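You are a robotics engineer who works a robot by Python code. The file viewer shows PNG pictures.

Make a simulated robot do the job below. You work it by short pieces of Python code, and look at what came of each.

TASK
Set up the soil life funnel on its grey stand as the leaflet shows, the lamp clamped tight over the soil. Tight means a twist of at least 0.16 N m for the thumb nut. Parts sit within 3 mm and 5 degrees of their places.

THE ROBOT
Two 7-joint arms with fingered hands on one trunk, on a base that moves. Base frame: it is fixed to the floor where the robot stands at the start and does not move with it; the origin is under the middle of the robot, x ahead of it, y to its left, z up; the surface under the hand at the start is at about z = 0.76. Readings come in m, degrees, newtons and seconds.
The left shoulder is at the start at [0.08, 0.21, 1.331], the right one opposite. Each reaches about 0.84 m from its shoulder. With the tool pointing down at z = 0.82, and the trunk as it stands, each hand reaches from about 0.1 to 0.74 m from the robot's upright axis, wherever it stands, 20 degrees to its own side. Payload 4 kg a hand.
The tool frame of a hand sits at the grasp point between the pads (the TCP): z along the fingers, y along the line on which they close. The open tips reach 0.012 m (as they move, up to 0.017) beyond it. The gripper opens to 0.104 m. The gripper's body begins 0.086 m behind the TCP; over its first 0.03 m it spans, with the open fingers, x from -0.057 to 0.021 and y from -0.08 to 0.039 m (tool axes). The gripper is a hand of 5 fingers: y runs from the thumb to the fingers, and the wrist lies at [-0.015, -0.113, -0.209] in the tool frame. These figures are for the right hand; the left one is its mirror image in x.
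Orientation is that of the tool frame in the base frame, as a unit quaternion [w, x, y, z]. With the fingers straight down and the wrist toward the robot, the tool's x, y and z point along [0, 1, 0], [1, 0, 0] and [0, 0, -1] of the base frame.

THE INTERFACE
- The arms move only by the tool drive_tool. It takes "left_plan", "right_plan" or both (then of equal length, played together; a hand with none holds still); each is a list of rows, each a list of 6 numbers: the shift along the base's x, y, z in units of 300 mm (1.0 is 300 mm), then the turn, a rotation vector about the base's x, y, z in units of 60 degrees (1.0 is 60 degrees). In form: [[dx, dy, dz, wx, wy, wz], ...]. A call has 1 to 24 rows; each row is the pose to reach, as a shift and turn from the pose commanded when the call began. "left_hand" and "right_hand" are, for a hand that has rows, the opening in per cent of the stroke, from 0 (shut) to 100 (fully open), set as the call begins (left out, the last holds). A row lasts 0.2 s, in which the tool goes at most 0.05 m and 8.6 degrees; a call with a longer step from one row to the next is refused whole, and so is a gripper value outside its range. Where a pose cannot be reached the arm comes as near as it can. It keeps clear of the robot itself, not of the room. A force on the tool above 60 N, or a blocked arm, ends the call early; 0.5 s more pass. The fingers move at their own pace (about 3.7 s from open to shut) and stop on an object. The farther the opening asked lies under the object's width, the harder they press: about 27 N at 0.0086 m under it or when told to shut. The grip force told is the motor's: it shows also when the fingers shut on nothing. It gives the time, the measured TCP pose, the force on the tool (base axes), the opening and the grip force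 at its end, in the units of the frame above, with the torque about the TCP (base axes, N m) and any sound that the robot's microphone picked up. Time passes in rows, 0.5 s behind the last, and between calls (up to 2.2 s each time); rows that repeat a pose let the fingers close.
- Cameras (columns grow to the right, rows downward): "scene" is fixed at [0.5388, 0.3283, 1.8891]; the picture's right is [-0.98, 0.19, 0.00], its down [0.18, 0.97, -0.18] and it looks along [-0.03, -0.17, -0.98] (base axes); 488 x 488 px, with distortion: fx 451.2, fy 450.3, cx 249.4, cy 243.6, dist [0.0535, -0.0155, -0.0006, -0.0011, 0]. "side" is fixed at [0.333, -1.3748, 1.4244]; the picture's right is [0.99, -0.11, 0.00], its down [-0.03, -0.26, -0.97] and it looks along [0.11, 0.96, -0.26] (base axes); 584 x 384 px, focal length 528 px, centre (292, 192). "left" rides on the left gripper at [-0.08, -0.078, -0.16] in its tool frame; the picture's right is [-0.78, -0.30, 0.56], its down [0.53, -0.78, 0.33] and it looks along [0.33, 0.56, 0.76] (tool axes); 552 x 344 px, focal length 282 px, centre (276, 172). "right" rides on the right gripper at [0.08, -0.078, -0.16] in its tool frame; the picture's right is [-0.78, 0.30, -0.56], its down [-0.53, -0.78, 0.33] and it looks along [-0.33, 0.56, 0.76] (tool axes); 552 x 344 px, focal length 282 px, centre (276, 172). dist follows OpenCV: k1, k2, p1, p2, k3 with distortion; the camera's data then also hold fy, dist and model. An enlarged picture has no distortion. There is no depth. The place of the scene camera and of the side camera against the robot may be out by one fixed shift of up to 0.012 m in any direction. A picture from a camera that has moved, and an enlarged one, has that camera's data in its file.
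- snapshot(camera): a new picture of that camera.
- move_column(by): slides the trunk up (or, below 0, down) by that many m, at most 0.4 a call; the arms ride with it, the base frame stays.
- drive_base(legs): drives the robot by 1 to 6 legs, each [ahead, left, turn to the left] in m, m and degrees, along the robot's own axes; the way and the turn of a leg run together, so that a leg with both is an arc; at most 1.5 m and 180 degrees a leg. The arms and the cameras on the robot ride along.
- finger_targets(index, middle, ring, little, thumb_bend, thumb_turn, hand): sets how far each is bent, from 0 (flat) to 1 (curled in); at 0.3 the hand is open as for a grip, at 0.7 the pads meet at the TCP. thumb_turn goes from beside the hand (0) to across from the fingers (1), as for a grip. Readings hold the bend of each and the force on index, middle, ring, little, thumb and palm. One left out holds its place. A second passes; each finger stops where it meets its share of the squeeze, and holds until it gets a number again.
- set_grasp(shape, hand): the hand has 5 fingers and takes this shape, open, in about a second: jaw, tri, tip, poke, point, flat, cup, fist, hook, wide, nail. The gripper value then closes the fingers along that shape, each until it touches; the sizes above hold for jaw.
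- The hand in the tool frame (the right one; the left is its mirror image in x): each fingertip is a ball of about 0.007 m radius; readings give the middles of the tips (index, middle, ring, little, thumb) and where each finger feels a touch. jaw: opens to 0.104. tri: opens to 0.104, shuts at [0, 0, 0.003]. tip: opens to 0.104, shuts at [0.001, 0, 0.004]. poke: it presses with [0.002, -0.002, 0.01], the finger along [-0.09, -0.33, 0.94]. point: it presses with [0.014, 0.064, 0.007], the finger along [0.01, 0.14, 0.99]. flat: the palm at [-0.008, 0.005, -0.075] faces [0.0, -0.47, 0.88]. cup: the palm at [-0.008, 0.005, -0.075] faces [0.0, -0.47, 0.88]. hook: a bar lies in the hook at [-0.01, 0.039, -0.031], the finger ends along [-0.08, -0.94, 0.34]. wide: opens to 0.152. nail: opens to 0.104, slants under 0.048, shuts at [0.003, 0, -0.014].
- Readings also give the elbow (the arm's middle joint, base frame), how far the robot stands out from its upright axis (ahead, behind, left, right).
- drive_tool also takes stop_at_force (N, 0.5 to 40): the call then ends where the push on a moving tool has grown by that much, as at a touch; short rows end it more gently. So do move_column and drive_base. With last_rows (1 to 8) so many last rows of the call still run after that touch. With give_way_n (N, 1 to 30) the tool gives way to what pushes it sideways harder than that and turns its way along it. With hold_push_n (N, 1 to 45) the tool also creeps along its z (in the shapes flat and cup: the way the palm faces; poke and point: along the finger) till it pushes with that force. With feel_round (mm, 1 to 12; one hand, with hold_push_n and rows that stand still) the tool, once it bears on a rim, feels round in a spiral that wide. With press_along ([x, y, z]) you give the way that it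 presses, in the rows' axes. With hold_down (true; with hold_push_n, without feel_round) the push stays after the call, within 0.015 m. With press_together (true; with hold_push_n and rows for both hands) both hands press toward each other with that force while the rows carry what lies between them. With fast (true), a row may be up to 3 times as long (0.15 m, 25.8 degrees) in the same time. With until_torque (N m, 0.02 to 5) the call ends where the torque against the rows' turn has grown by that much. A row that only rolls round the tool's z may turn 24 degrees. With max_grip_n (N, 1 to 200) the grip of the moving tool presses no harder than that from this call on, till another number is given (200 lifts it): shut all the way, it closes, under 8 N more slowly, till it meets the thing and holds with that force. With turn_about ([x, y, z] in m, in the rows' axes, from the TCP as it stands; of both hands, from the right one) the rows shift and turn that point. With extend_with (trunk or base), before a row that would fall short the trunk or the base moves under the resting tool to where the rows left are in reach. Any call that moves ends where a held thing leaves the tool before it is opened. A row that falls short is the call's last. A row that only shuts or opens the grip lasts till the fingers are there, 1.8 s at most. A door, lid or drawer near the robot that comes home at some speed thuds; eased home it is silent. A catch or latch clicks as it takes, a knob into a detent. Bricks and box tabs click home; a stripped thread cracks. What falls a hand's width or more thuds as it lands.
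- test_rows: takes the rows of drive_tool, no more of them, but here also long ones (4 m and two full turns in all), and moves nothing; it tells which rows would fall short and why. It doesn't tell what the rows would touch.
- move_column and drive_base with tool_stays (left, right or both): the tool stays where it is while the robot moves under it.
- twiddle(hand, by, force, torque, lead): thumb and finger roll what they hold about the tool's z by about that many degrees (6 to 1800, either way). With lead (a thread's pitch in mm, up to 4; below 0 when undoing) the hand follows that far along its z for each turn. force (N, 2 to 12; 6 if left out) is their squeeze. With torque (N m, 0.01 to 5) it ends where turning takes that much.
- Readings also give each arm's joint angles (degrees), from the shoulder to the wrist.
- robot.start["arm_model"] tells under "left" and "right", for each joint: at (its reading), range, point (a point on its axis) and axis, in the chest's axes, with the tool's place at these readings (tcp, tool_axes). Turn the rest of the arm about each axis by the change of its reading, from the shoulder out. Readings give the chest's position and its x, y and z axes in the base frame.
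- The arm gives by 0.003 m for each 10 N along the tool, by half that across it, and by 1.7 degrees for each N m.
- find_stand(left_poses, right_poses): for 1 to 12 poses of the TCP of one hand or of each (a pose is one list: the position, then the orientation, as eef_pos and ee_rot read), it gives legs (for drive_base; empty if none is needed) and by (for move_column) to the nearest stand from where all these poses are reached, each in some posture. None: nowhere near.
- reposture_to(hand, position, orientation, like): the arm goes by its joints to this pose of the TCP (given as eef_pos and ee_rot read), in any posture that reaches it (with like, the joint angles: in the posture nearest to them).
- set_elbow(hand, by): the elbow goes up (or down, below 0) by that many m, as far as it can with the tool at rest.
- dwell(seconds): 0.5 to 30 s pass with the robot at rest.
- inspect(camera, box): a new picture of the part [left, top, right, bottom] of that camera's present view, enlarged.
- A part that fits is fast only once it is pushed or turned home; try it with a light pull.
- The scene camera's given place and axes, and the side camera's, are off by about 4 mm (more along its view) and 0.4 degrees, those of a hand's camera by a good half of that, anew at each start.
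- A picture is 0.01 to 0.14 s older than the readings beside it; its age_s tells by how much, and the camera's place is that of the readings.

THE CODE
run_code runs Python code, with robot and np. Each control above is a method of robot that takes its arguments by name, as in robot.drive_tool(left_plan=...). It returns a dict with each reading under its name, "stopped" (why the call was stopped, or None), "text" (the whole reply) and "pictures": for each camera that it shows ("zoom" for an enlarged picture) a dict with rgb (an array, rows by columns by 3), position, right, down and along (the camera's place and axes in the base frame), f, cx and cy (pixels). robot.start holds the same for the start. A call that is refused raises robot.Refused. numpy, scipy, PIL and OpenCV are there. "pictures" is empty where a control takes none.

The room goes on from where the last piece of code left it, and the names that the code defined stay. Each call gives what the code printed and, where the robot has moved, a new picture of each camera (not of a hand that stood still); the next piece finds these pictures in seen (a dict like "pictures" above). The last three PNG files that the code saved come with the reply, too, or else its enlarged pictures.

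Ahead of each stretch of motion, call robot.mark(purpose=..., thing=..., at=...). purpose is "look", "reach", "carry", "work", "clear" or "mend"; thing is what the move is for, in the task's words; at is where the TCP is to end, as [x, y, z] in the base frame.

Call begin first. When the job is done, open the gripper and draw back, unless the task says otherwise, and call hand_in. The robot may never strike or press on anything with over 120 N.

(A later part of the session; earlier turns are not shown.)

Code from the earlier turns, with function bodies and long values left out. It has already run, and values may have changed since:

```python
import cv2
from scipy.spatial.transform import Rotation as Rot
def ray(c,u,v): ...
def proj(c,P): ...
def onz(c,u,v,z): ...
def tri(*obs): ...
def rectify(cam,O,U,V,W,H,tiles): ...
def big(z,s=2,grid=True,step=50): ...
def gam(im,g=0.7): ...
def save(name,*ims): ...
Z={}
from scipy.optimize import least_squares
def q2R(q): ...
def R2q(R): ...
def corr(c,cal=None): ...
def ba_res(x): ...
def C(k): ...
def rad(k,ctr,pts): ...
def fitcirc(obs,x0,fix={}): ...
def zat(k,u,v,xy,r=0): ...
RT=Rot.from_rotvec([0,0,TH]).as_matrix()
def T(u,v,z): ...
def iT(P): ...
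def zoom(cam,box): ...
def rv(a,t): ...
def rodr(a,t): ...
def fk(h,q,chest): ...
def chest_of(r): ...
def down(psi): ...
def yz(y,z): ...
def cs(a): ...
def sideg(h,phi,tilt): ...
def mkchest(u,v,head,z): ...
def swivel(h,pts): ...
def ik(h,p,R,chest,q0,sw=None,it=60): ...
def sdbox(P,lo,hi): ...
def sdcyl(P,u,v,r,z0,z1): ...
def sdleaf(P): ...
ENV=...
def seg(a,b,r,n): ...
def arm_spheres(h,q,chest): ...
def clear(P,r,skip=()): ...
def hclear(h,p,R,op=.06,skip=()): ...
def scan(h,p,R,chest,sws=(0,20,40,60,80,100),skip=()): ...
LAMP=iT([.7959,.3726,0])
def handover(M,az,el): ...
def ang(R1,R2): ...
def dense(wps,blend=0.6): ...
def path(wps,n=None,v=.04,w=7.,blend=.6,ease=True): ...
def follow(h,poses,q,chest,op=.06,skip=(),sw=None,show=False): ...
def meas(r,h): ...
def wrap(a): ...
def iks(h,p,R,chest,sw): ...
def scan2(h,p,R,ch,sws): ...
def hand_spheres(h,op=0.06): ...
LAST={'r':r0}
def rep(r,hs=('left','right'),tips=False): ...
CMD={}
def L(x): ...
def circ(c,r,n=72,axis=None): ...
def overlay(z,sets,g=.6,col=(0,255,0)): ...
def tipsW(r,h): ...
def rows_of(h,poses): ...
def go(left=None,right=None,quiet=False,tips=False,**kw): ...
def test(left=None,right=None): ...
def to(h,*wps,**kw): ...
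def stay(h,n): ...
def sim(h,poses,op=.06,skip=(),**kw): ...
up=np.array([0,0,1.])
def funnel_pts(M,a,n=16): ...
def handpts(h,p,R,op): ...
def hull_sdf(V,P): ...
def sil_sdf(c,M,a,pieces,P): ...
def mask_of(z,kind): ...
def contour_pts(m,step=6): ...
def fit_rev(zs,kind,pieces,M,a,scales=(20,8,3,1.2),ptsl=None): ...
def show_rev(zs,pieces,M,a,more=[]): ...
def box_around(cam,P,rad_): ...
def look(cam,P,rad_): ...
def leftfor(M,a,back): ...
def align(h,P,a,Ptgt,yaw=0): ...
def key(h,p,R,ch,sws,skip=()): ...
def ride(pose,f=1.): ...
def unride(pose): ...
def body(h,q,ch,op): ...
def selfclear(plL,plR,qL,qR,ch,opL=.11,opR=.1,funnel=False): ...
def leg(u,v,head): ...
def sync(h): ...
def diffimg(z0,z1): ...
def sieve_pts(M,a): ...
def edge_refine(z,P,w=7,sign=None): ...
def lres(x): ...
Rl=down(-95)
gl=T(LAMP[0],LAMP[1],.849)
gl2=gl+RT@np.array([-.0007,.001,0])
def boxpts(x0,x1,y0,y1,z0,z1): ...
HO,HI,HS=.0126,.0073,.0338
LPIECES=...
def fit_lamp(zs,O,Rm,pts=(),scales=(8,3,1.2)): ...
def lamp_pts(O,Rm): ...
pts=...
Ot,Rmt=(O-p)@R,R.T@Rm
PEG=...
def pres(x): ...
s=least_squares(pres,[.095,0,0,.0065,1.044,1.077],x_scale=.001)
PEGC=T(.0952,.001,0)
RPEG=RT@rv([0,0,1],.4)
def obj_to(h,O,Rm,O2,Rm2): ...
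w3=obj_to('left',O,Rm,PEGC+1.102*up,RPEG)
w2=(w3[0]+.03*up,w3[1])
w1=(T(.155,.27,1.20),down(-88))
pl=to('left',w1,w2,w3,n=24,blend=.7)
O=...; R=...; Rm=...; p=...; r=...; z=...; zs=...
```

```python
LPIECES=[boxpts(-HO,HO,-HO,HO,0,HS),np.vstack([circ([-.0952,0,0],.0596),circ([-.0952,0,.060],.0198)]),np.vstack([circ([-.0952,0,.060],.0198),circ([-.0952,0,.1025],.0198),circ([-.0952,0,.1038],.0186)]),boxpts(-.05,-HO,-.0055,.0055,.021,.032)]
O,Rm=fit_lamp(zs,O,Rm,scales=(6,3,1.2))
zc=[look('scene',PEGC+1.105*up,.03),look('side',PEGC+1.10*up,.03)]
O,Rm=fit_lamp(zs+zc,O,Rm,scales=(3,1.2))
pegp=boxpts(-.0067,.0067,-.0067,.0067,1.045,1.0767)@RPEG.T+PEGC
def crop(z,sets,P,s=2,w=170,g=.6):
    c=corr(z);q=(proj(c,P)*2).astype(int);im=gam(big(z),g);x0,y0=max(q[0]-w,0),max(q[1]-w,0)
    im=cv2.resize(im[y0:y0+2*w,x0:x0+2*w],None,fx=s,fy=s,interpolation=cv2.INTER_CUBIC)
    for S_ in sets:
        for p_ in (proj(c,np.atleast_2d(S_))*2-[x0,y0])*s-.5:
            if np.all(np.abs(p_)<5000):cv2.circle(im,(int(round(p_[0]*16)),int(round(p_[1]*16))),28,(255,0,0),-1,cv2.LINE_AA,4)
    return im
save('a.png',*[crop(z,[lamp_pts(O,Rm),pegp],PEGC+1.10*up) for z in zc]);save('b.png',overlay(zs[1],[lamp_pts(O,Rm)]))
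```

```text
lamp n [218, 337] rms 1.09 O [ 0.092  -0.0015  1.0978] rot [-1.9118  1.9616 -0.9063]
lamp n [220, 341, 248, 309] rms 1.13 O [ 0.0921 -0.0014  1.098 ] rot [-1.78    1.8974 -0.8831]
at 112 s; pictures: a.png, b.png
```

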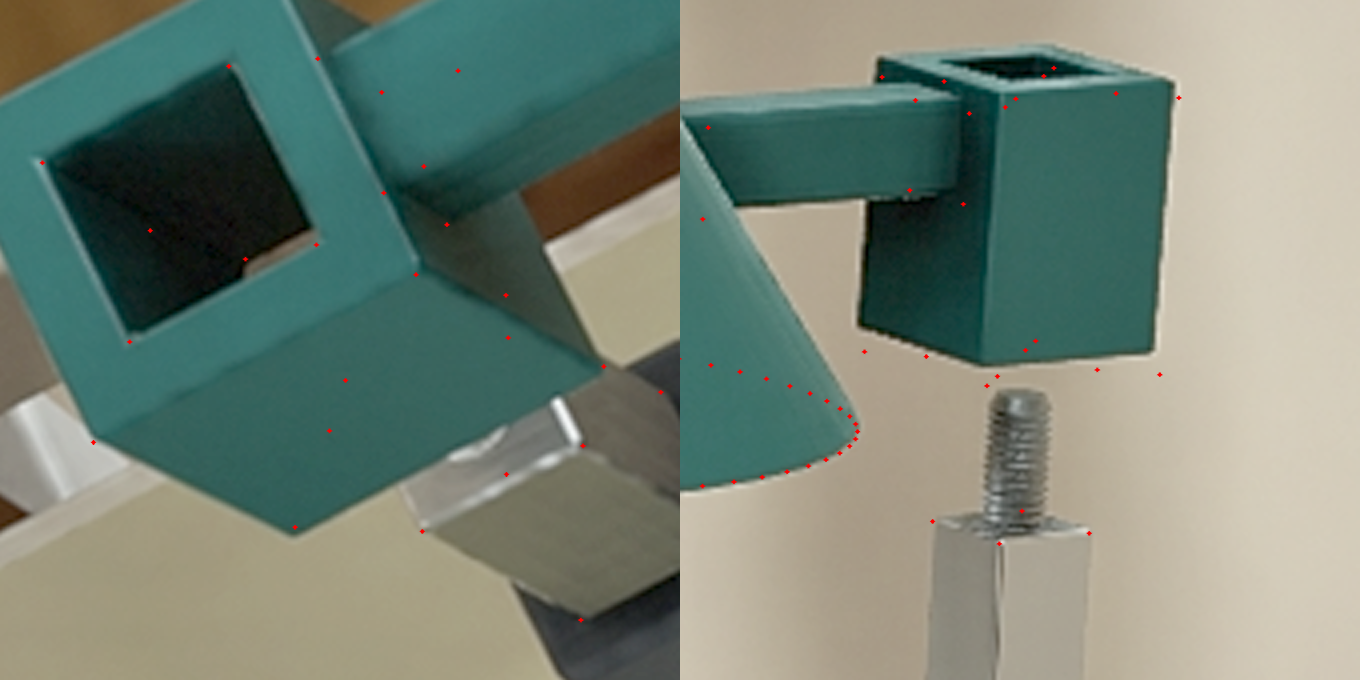

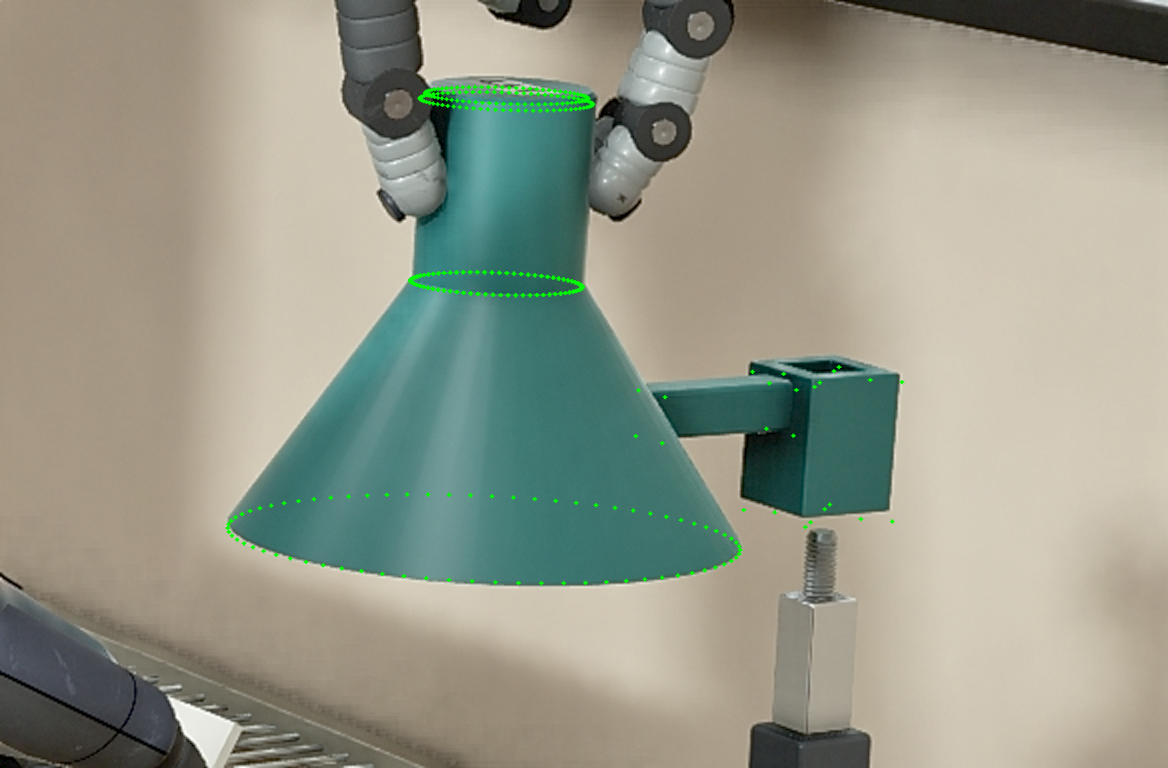

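```python
pts=[(zs[1],[-HO,HO,0],741,496),(zs[1],[-HO,-HO,0],803,517),(zs[1],[HO,-HO,0],890,510),(zs[1],[-HO,HO,HS],749,362),(zs[1],[HO,-HO,HS],900,374),(zs[1],[-HO,-HO,HS],811,379),
(zs[0],[HI,-HI,HS],134,609),(zs[0],[-HI,-HI,HS],202,574),(zs[0],[-HI,HI,HS],233,634),(zs[0],[HI,HI,HS],165,671),(zs[0],[HO,HO,0],224,743),(zs[0],[-HO,HO,0],332,684)]
O,Rm=fit_lamp(zs+zc,p+R@Ot,R@Rmt,pts,scales=(10,4,1.5))
save('a.png',*[crop(z,[lamp_pts(O,Rm),pegp],PEGC+1.10*up) for z in zc]);save('b.png',overlay(zs[1],[lamp_pts(O,Rm)]))
save('c.png',np.dstack([mask_of(zs[1],'teal')*255]*3))
```

```text
lamp n [222, 358, 250, 329] rms 1.44 O [ 0.092  -0.0012  1.0983] rot [-1.6557  1.7591 -0.7483]
[[1.9, 12.4], [1.7, 8.8], [1.6, 9.9], [2.6, 8.2], [1.1, 6.6], [2.9, 6.6], [-0.9, 1.0], [-2.8, 1.7], [-2.6, 4.9], [-0.8, 2.4], [-1.4, -3.3], [0.2, -1.5]]
at 112 s; pictures: a.png, b.png, c.png
```

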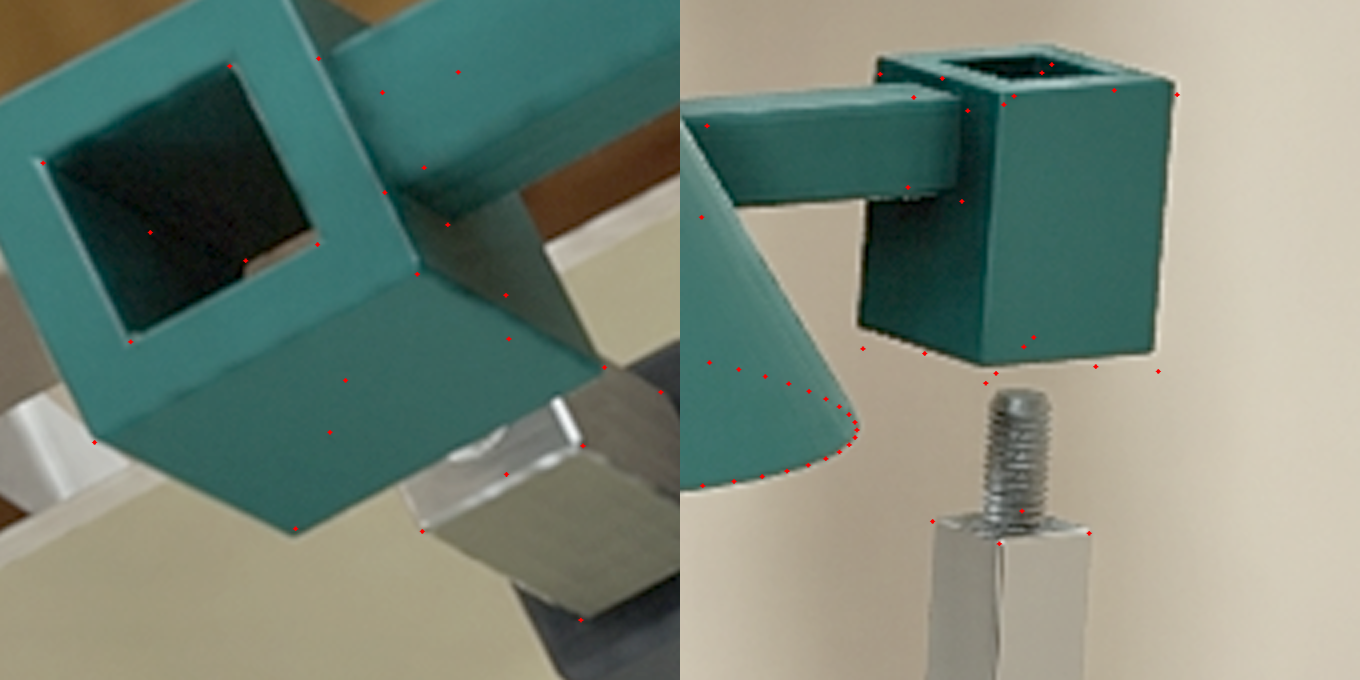

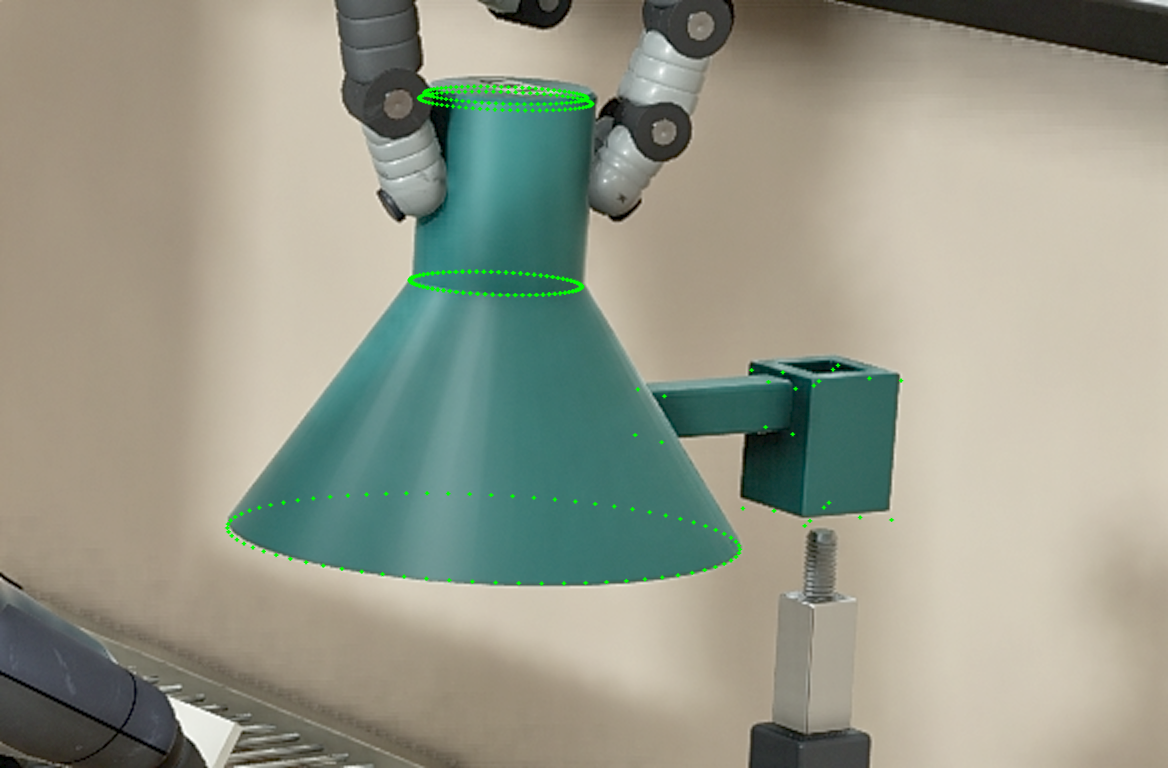

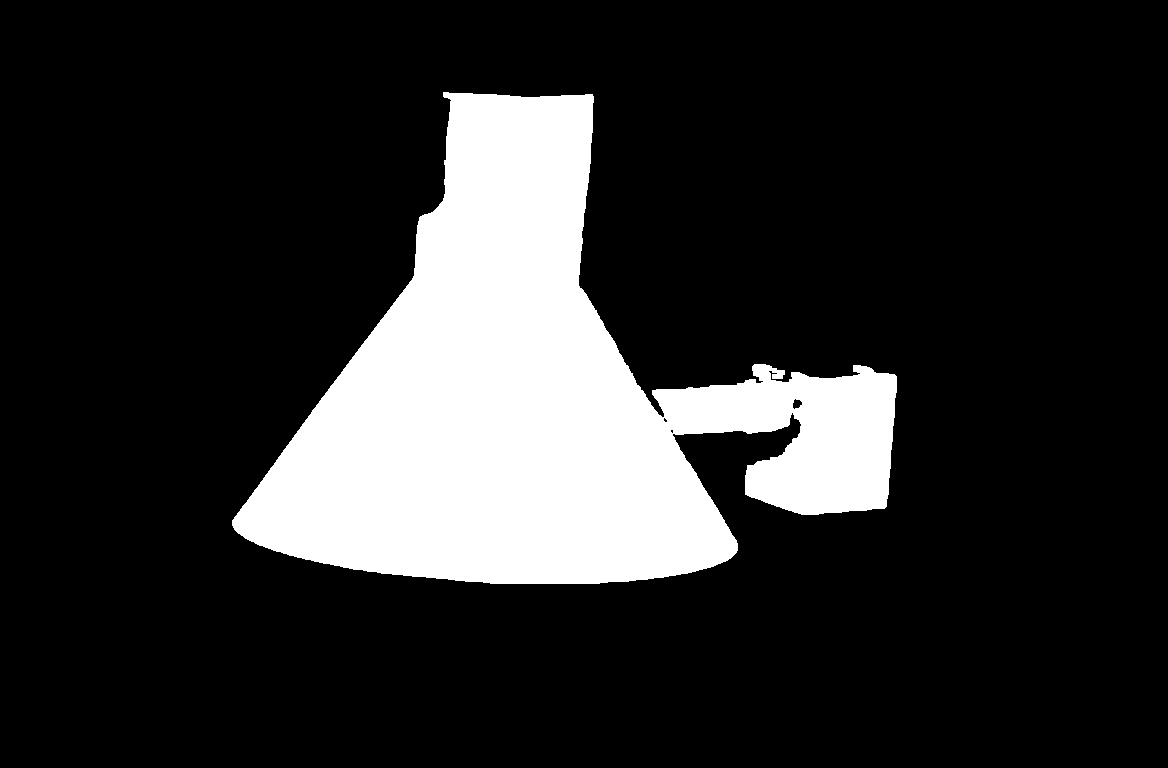

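```python
import inspect as _insp
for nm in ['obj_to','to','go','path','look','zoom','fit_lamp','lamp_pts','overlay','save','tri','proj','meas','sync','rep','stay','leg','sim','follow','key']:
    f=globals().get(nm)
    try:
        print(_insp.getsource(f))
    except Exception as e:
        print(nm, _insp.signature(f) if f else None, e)
print(pts)
print(O,Rm,iT(O),HI,HO,HS)
```

```text
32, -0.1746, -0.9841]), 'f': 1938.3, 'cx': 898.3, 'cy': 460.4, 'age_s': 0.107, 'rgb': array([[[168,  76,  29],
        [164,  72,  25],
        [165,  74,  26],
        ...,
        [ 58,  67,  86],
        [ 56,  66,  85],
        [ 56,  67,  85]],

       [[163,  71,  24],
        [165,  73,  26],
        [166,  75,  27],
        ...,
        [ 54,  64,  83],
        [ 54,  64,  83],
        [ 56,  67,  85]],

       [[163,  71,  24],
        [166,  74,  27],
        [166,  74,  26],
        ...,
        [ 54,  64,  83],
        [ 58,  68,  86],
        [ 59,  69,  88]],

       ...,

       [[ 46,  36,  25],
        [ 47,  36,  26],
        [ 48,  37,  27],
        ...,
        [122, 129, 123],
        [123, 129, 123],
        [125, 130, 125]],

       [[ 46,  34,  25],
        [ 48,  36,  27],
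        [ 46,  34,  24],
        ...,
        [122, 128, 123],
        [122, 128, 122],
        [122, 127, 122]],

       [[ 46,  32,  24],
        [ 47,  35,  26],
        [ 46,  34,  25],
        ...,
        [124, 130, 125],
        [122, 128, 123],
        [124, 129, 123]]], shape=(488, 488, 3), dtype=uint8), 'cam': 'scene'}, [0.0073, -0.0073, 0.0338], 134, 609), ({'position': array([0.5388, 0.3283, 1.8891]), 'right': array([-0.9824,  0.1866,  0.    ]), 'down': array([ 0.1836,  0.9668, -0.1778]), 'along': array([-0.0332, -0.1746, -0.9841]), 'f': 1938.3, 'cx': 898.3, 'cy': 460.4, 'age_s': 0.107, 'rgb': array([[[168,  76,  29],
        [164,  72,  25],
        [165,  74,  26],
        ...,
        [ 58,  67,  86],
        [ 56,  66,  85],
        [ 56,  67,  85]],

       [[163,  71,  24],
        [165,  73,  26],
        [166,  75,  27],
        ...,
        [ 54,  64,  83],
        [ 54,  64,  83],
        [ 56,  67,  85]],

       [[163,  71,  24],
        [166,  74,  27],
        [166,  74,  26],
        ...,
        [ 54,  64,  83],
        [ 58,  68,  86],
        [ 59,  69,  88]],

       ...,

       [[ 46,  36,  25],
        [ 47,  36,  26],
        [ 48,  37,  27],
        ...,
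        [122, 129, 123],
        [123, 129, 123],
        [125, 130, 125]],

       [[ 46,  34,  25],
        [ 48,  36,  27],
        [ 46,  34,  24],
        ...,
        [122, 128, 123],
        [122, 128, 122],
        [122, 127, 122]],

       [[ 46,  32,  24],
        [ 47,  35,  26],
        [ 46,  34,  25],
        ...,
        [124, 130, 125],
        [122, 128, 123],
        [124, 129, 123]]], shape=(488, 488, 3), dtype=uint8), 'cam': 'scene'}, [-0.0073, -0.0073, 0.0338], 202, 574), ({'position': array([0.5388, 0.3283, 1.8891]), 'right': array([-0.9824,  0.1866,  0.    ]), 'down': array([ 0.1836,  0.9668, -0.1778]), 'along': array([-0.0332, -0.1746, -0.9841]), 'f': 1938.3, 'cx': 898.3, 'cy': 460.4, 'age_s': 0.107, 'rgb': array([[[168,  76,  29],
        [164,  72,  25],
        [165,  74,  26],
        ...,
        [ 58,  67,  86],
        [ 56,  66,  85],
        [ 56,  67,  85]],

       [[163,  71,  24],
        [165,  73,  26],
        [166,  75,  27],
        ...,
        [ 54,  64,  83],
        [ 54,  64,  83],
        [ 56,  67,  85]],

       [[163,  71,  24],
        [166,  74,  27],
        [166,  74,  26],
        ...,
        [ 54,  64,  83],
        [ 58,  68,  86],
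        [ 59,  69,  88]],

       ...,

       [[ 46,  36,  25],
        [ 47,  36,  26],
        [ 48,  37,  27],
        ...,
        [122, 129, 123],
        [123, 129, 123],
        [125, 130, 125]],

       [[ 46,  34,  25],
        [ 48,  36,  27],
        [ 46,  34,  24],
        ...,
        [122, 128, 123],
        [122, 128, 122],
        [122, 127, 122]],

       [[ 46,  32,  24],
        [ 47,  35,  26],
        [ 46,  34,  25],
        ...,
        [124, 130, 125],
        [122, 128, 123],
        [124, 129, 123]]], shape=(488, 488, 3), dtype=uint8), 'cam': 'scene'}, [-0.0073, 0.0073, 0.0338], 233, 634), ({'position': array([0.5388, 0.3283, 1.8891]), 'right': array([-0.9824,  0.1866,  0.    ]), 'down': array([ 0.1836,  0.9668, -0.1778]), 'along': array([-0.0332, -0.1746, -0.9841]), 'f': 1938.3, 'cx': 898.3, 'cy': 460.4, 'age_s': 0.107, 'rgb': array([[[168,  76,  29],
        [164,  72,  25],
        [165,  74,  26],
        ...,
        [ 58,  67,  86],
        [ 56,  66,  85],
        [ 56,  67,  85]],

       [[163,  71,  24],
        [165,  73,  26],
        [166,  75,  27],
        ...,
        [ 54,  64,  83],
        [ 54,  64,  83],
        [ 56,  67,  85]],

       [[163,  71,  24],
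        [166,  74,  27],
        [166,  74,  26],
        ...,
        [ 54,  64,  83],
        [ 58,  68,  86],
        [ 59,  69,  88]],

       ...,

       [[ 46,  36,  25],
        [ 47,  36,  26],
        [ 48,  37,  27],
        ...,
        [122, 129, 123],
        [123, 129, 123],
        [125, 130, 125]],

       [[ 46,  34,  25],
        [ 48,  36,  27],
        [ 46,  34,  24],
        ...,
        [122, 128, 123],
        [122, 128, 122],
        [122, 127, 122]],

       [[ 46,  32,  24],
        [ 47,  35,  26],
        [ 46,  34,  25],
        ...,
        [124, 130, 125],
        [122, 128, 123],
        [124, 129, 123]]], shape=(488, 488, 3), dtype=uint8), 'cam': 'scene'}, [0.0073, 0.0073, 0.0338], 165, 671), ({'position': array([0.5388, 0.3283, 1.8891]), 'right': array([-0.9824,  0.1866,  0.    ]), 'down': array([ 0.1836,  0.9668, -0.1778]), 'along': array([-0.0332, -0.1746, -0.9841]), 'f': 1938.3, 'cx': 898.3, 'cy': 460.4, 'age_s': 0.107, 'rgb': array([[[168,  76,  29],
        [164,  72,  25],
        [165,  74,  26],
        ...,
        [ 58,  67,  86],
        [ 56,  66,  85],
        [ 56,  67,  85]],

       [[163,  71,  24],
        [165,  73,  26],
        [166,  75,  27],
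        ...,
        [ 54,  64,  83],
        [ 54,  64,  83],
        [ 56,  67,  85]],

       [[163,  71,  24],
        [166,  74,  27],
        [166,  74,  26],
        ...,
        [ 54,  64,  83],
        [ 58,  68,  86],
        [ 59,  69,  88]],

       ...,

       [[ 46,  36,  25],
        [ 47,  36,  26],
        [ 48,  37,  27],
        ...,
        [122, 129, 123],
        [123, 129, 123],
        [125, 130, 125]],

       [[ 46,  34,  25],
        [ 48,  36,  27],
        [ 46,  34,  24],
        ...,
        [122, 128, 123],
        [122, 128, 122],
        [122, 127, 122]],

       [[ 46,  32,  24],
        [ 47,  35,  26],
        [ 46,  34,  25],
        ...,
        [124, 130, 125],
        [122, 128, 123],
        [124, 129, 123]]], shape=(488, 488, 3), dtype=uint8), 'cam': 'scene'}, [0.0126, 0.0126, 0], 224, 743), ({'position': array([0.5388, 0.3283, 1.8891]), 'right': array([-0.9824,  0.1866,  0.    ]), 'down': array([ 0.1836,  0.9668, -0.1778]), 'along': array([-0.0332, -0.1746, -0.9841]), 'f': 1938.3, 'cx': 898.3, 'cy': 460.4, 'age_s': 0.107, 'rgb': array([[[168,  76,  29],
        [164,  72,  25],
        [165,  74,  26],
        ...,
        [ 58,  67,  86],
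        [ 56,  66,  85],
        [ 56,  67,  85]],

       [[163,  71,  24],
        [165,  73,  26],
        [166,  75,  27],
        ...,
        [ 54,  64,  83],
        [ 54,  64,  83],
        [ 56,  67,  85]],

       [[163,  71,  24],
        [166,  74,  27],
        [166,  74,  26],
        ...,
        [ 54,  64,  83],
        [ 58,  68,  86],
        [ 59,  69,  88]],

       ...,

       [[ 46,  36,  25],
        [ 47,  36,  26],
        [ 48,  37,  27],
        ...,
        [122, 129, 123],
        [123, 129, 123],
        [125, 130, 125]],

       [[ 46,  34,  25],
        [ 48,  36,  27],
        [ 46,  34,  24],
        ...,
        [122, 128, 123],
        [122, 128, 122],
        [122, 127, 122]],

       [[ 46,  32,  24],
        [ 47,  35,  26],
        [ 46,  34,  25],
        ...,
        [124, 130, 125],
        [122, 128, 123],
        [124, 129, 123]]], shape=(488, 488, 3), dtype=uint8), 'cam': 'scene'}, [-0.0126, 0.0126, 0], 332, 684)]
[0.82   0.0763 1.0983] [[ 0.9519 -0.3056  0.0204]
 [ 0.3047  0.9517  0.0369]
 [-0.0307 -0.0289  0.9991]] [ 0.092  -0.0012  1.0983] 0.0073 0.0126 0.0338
at 112 s; pictures: none, as the robot has not moved
```

```python
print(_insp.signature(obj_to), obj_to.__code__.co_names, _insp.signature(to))
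def fit_pts(pts,O0,Rm0,free_h=True,wrot=0.3,wdim=1.0):
    def unp(x):
        O_=O0+x[:3]*1e-3; R_=Rot.from_rotvec(np.radians(x[3:6])).as_matrix()@Rm0
        return O_,R_,x[6]*1e-3,x[7]*1e-3
    def res(x):
        O_,R_,dh,dw=unp(x); out=[]
        for z,p,u,v in pts:
            p=np.array(p,float)
            if p[2]>0.02: p[2]+=dh
            if abs(p[0])>0.01: p[:2]+=np.sign(p[:2])*dw
            c=corr(z); q=proj(c,O_+R_@p)
            mm=np.linalg.norm(O_-c['position'])/c['f']*1e3
            out+=list((q-np.array([u,v])/2)*mm/0.3)
        out+=list(x[3:6]*wrot)+[x[6]*wdim,x[7]*wdim]
        return np.array(out)
    s=least_squares(res,np.zeros(8))
    O_,R_,dh,dw=unp(s.x)
    print('O',iT(O_).round(4),'rot',np.degrees(Rot.from_matrix(RT.T@R_).as_euler('xyz')).round(2),'dh,dw',round(dh,4),round(dw,4),'res mm',(s.fun[:-5]*0.3).round(1))
    return O_,R_
Oa,Ra=fit_pts(pts,T(0.096,0.001,1.101),RPEG)
zc=[look('scene',T(0.095,0.001,1.11),0.045),look('side',T(0.095,0.001,1.09),0.055),look('left',T(0.095,0.001,1.09),0.06)]
for z in zc: print(z['cam'],z['f'],z['rgb'].shape)
def sock(O_,R_):
    return np.vstack([boxpts(HI,HS),boxpts(HO,HS)])@R_.T+O_ if False else lamp_pts(O_,R_)
save('a.png',gam(big(zc[0])),overlay(zc[0],[lamp_pts(Oa,Ra),pegp]))
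save('b.png',gam(big(zc[1])),overlay(zc[1],[lamp_pts(Oa,Ra),pegp]))
save('c.png',gam(big(zc[2])),overlay(zc[2],[lamp_pts(Oa,Ra),pegp]))
```

```text
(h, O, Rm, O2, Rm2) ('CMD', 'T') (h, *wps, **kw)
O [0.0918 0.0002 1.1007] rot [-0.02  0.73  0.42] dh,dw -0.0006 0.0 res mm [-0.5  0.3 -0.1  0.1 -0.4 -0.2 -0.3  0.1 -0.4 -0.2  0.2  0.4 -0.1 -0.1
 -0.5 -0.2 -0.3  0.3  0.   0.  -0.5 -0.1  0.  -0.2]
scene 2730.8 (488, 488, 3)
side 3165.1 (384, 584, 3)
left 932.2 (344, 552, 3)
at 112 s; pictures: a.png
```

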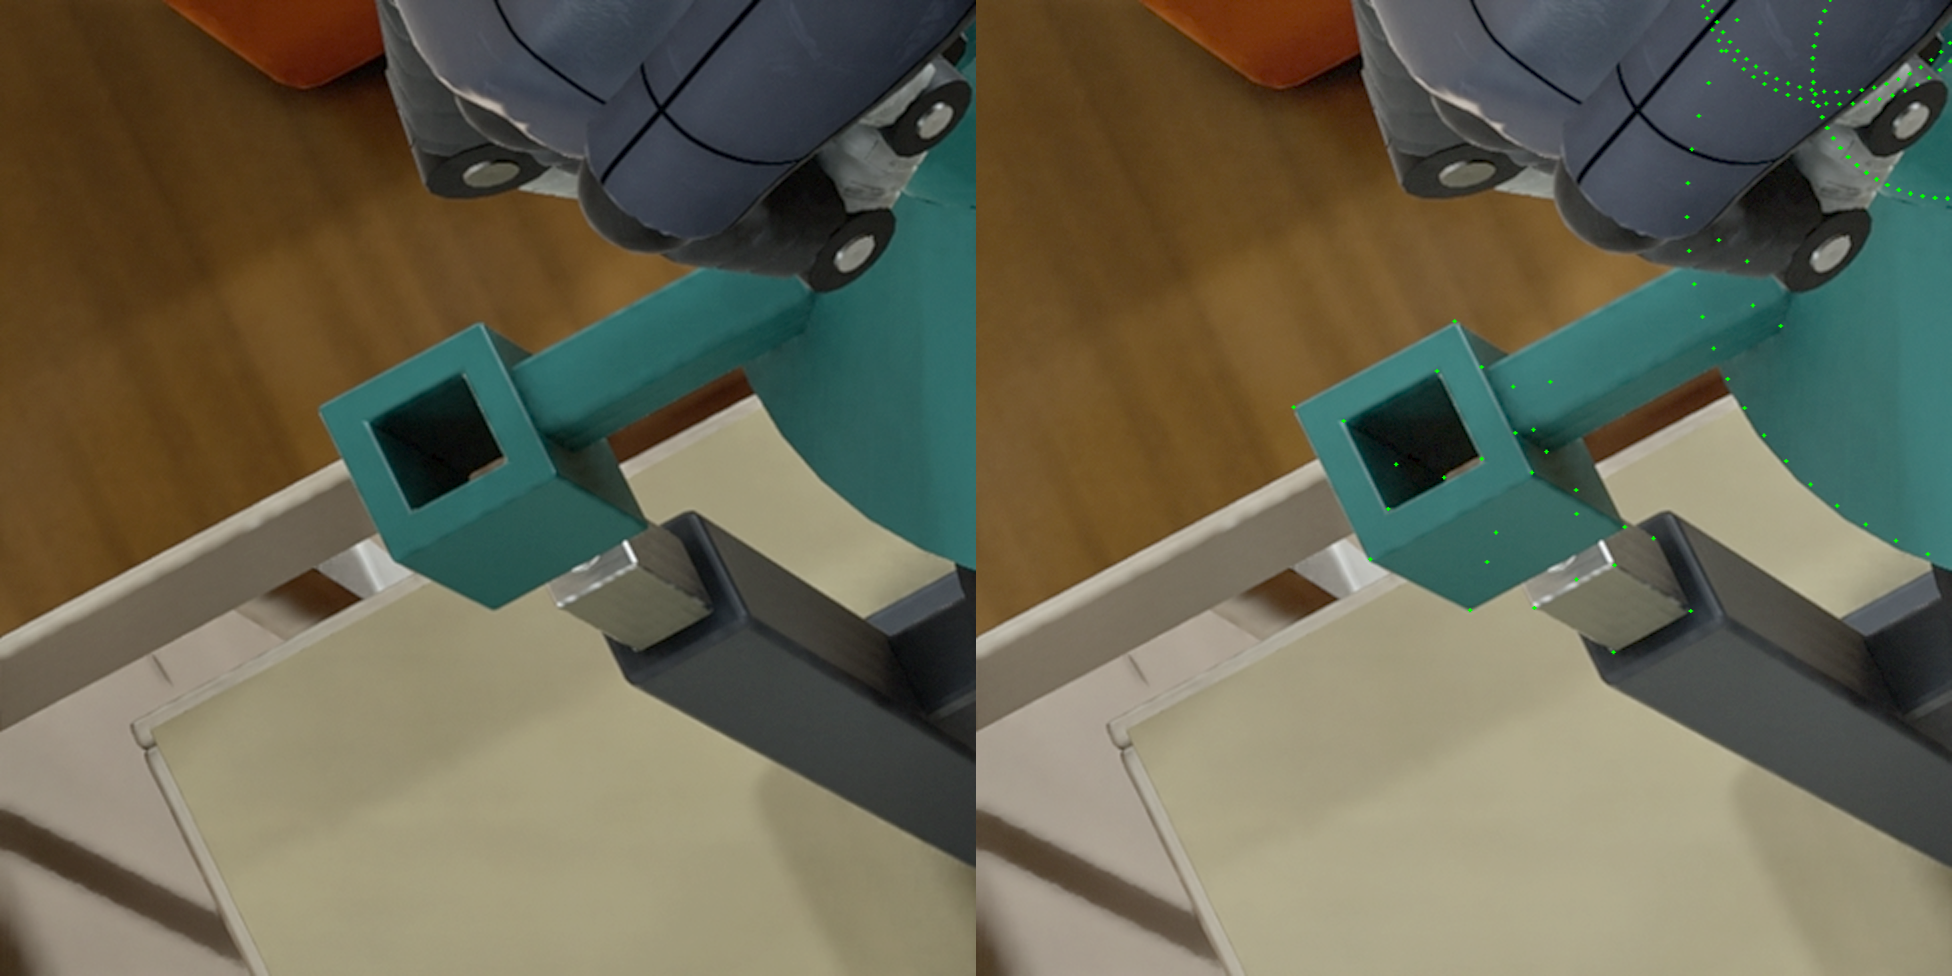

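```python
import os
print(os.getcwd(), os.listdir('.'))
save('b1.png',overlay(zc[1],[lamp_pts(Oa,Ra),pegp]))
save('c1.png',overlay(zc[2],[lamp_pts(Oa,Ra),pegp]))
```

```text
/workdir/runs/start0 ['now.json', 'leaf_left.png', '.link', '.new', 'a.png', 'leaf_scene.png', '.mark', 'c.png', '.shown', 'printed.txt', 'pics', 'b.png']
at 112 s; pictures: b1.png, c1.png
```

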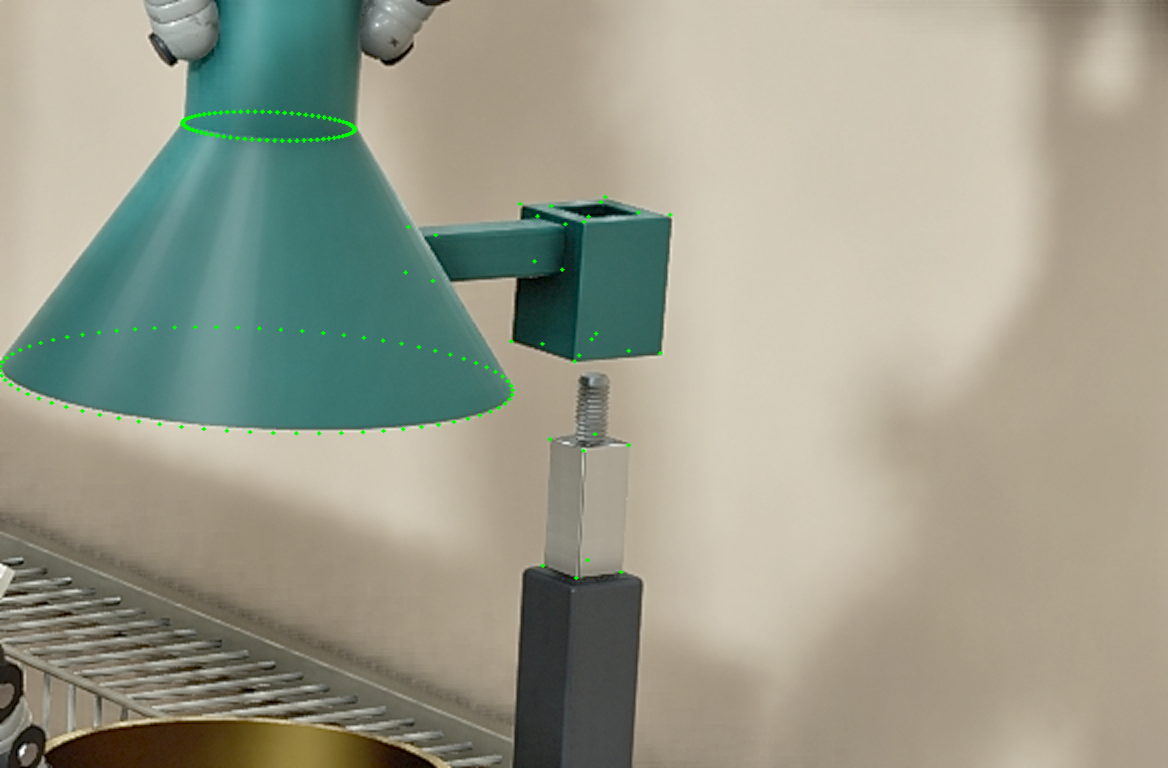

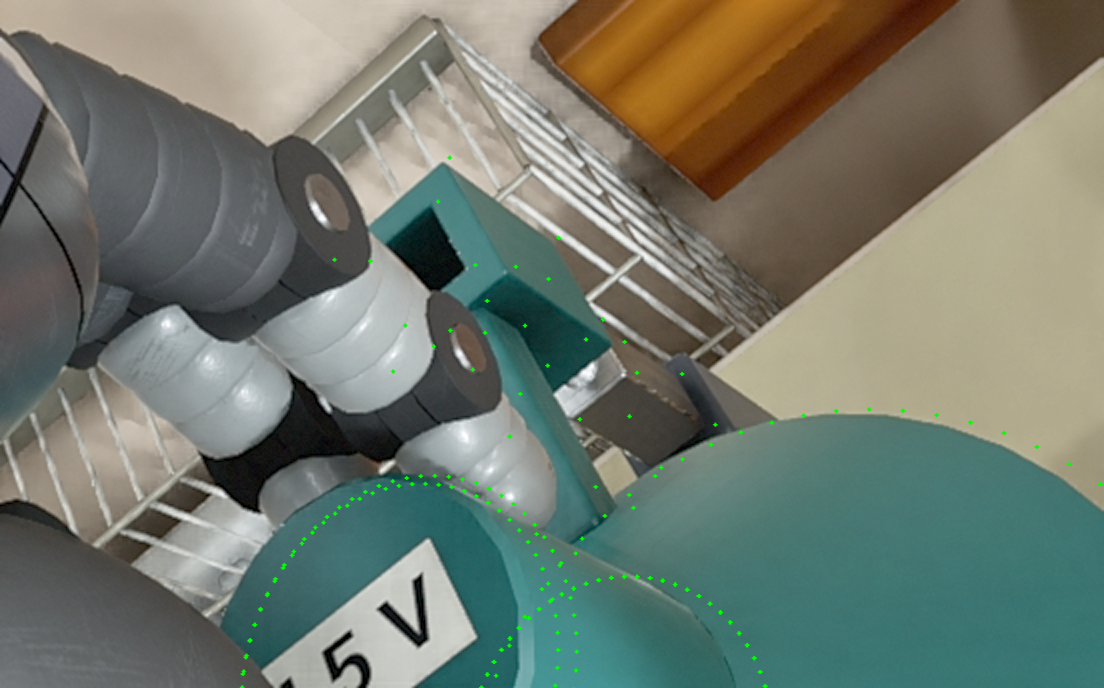

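```python
r=LAST['r']; tw=tipsW(r,'left')[[0,1,4]]
def c3(P):
    A=2*(P[1:,:2]-P[0,:2]); b=(P[1:,:2]**2).sum(1)-(P[0,:2]**2).sum(); c=np.linalg.solve(A,b); return np.r_[c,P[:,2].mean()],np.linalg.norm(P[0,:2]-c)
nc,nr=c3(tw); print('neck from tips',iT(nc),nr)
print('neck model',iT(Oa+Ra@[-0.0952,0,0.085]),'rim',iT(Oa+Ra@[-0.0952,0,0]))
# rim edge points
rimP=circ(Oa+Ra@[-0.0952,0,0],0.06,n=144)
for z in zc[:2]:
    e=edge_refine(z,rimP,w=12); q=proj(corr(z),rimP)*2
    print(z['cam'],e.shape)
    print(np.c_[np.arange(144),q,e-q if e.max()>600 else e*2-q][::4].round(0).astype(int).tolist())
```

```text
neck from tips [-0.0002  0.0025  1.1859] 0.02445507485588174
neck model [-0.0023 -0.0005  1.1869] rim [-0.0034 -0.0005  1.1019]
scene (144, 3)
Traceback (most recent call last):
  File "code82", line 12, in <module>
    print(np.c_[np.arange(144),q,e-q if e.max()>600 else e*2-q][::4].round(0).astype(int).tolist())
                                 ~^~
ValueError: operands could not be broadcast together with shapes (144,3) (144,2)
at 112 s; pictures: none, as the robot has not moved
```

```python
zr=[look('scene',Oa+Ra@[-0.06,0,0.0],0.085),look('side',Oa+Ra@[-0.07,0,0.045],0.07)]
for z in zr:
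    e=edge_refine(z,rimP,w=10); q=proj(corr(z),rimP)
    print(z['cam'],e[:2],q[:2])
save('a1.png',overlay(zr[0],[lamp_pts(Oa,Ra),pegp]))
save('b1.png',overlay(zr[1],[lamp_pts(Oa,Ra),pegp]))
```

```text
scene [[319.8443 456.9697   1.3781]
 [336.8354 469.077    2.8661]] [[164.2621 227.9322]
 [165.3392 235.0756]]
side [[736.6627 574.2021  21.0534]
 [734.1368 570.1354  20.3912]] [[368.0419 287.5088]
 [366.2792 286.3433]]
at 112 s; pictures: a1.png, b1.png
```

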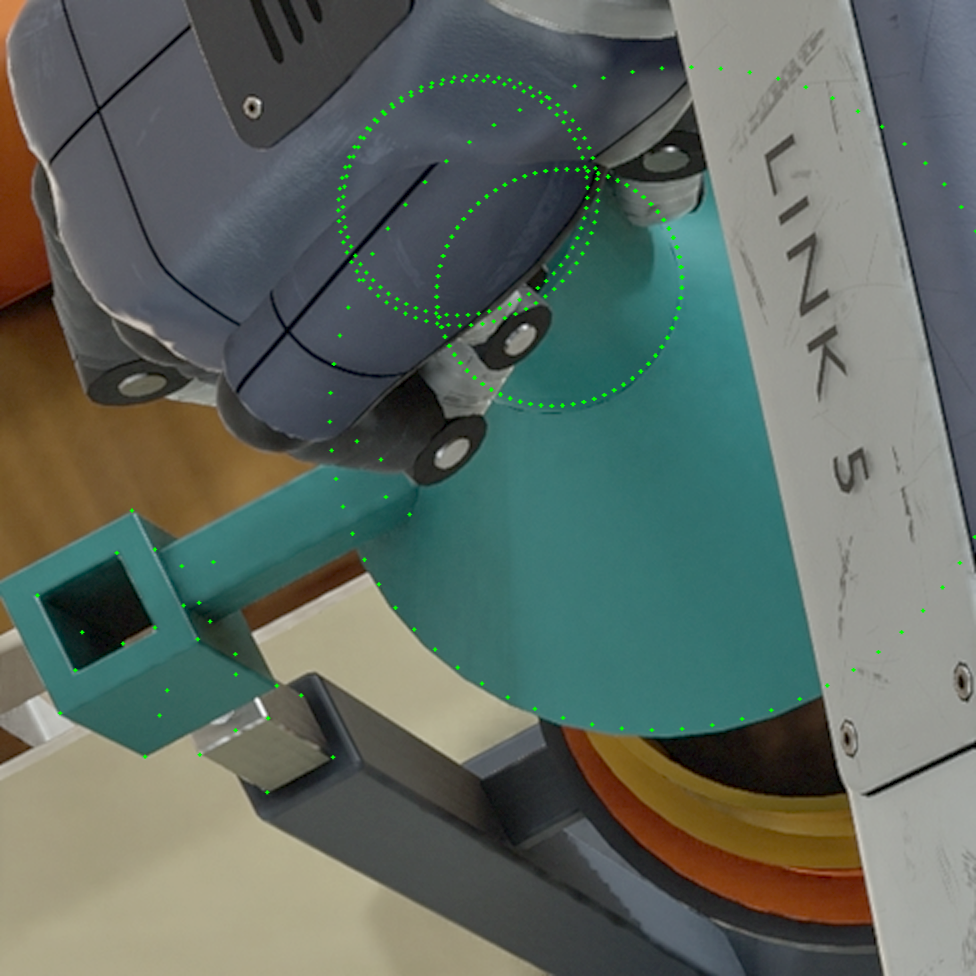

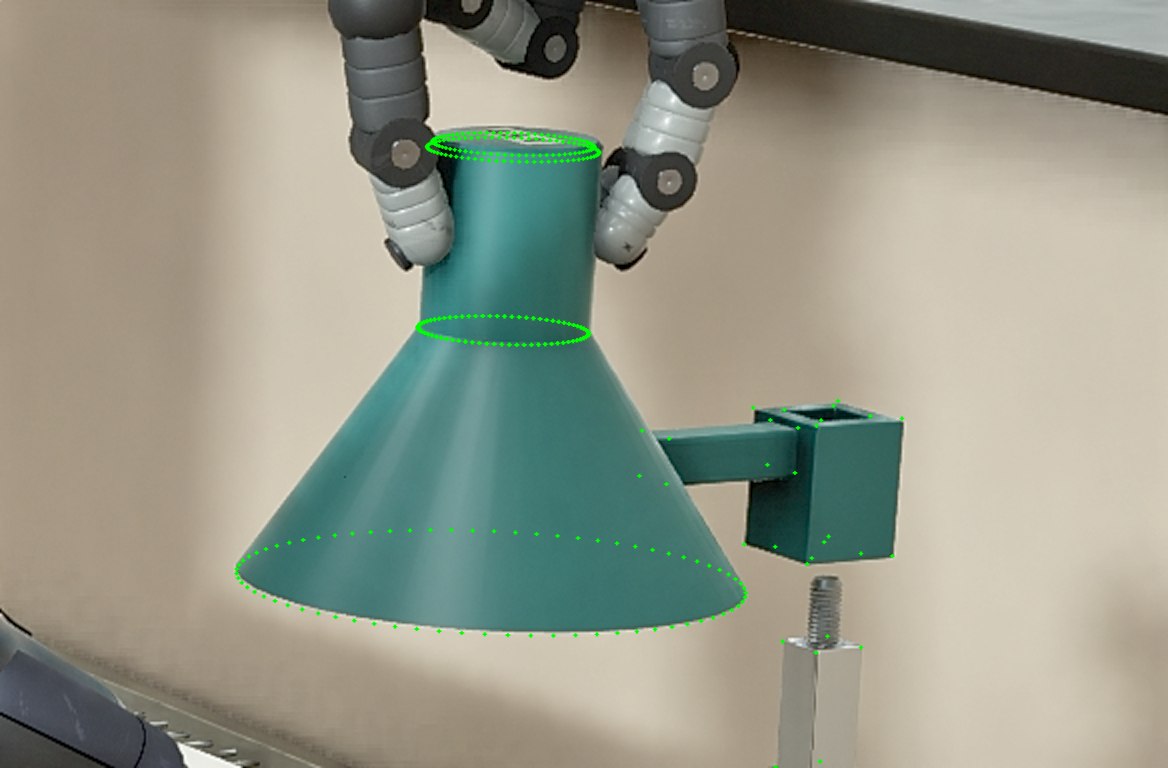

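```python
pts_c=[(zc[0],[-HO,-HO,HS],481,322),(zc[0],[HO,-HO,HS],320,410),(zc[0],[HO,HO,HS],394,561),(zc[0],[-HO,HO,HS],556,473),
 (zc[0],[-HI,-HI,HS],465,374),(zc[0],[HI,-HI,HS],369,423),(zc[0],[HI,HI,HS],412,511),(zc[0],[-HI,HI,HS],507,460),
 (zc[0],[HO,HO,0],494,610),(zc[0],[-HO,HO,0],647,526),
 (zc[1],[-HO,HO,0],513,342),(zc[1],[-HO,-HO,0],574,361),(zc[1],[HO,-HO,0],662,353),(zc[1],[-HO,HO,HS],522,207),(zc[1],[HO,-HO,HS],671,217),(zc[1],[-HO,-HO,HS],583,224)]
def edge_obs(z,P,sel,w=10,thr=3):
    e=edge_refine(z,P,w=w); q=proj(corr(z),P)*2
    m=sel(q)&(e[:,2]>thr); return e[m,:2]/2
eS=edge_obs(zr[0],rimP,lambda q:(q[:,1]>565)&(q[:,0]<815))
cq=proj(corr(zr[1]),Oa+Ra@[-0.0952,0,0])*2
eD=edge_obs(zr[1],rimP,lambda q:(q[:,1]-cq[1]>0.045*(q[:,0]-cq[0])-6))
eJ=np.array([[510,407],[530,412],[550,413],[570,412],[590,407]])/2
print(len(eS),len(eD))
def d2curve(c,P,E):
    q=proj(c,P); a=q; b=np.roll(q,-1,0); t=b-a; out=[]
    for e in E:
        s=np.clip(((e-a)*t).sum(1)/(t*t).sum(1),0,1); d=e-(a+s[:,None]*t); i=np.argmin((d*d).sum(1))
        out.append(np.sign(t[i,0]*d[i,1]-t[i,1]*d[i,0])*np.linalg.norm(d[i]))
    return np.array(out)
def fit_all(pts,circs,O0,Rm0,neck=None):
    cs={id(z):corr(z) for z in [p[0] for p in pts]+[c[0] for c in circs]}
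    def unp(x): return O0+x[:3]*1e-3, Rot.from_rotvec(np.radians(x[3:6])).as_matrix()@Rm0
    def res(x):
        O_,R_=unp(x); dh,dw,dr,dz,dl=x[6:11]*1e-3; out=[]
        for z,p,u,v in pts:
            p=np.array(p,float)
            if p[2]>0.02: p[2]+=dh
            if abs(p[0])>0.01: p[:2]+=np.sign(p[:2])*dw
            c=cs[id(z)]; mm=np.linalg.norm(O_-c['position'])/c['f']*1e3
            out+=list((proj(c,O_+R_@p)-np.array([u,v])/2)*mm/0.3)
        for z,zz,rr,E,sg in circs:
            c=cs[id(z)]; mm=np.linalg.norm(O_-c['position'])/c['f']*1e3
            P=circ(np.array([-0.0952+dl,0,zz+dz]),rr+(dr if rr>0.05 else 0),n=120)@R_.T+O_
            out+=list(d2curve(c,P,E)*mm/sg)
        out+=list(x[6:11]*1.5)
        if neck is not None:
            d=R_.T@(neck-O_); out+=[(d[0]+0.0952-dl)/0.001,d[1]/0.002]
        return np.array(out)
    s=least_squares(res,np.zeros(11),loss='soft_l1'); O_,R_=unp(s.x)
    print('O',iT(O_).round(4),'rot',np.degrees(Rot.from_matrix(RT.T@R_).as_euler('xyz')).round(2),'dh dw dr dz dl',s.x[6:].round(2),'rms',np.sqrt((s.fun**2).mean()).round(2), 'pts mm',(s.fun[:2*len(pts)]*0.3).round(1))
    return O_,R_
Ob,Rb=fit_all(pts_c,[],Oa,Ra)
Ob,Rb=fit_all(pts_c,[(zr[0],0,0.06,eS,0.6),(zr[1],0,0.06,eD,0.6)],Oa,Ra)
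Ob,Rb=fit_all(pts_c,[(zr[0],0,0.06,eS,0.6),(zr[1],0,0.06,eD,0.6)],Oa,Ra,neck=nc)
save('a1.png',overlay(zr[0],[lamp_pts(Ob,Rb),pegp]))
save('b1.png',overlay(zr[1],[lamp_pts(Ob,Rb),pegp]))
```

```text
35 77
O [ 0.0919 -0.      1.1007] rot [-0.41  0.83  0.07] dh dw dr dz dl [-0.61 -0.02  0.    0.    0.  ] rms 0.58 pts mm [-0.2  0.2 -0.1 -0.3  0.2 -0.1  0.1  0.3 -0.4 -0.2 -0.  -0.1  0.2 -0.1
 -0.1  0.2 -0.2 -0.1  0.1  0.2 -0.2 -0.   0.3  0.  -0.3  0.1 -0.3 -0.1
 -0.2  0.1  0.2  0. ]
O [0.0918 0.0001 1.1007] rot [-0.16  1.24 -0.21] dh dw dr dz dl [-0.68 -0.02 -0.3  -0.5   0.58] rms 0.38 pts mm [-0.1  0.2 -0.1 -0.3  0.  -0.1 -0.1  0.4 -0.4 -0.2 -0.  -0.1  0.1 -0.1
 -0.2  0.2 -0.1 -0.1  0.2  0.2 -0.3 -0.2 -0.   0.  -0.5  0.3 -0.2 -0.1
 -0.1  0.3  0.2  0.1]
O [0.0918 0.     1.1007] rot [-0.19  1.25 -0.22] dh dw dr dz dl [-0.68 -0.02 -0.32 -0.56  0.61] rms 0.39 pts mm [-0.1  0.2 -0.1 -0.3  0.  -0.1 -0.1  0.4 -0.5 -0.1 -0.  -0.1  0.1 -0.1
 -0.2  0.2 -0.1 -0.1  0.2  0.2 -0.3 -0.2 -0.   0.  -0.5  0.3 -0.2 -0.1
 -0.1  0.3  0.2  0.1]
at 112 s; pictures: a1.png, b1.png
```

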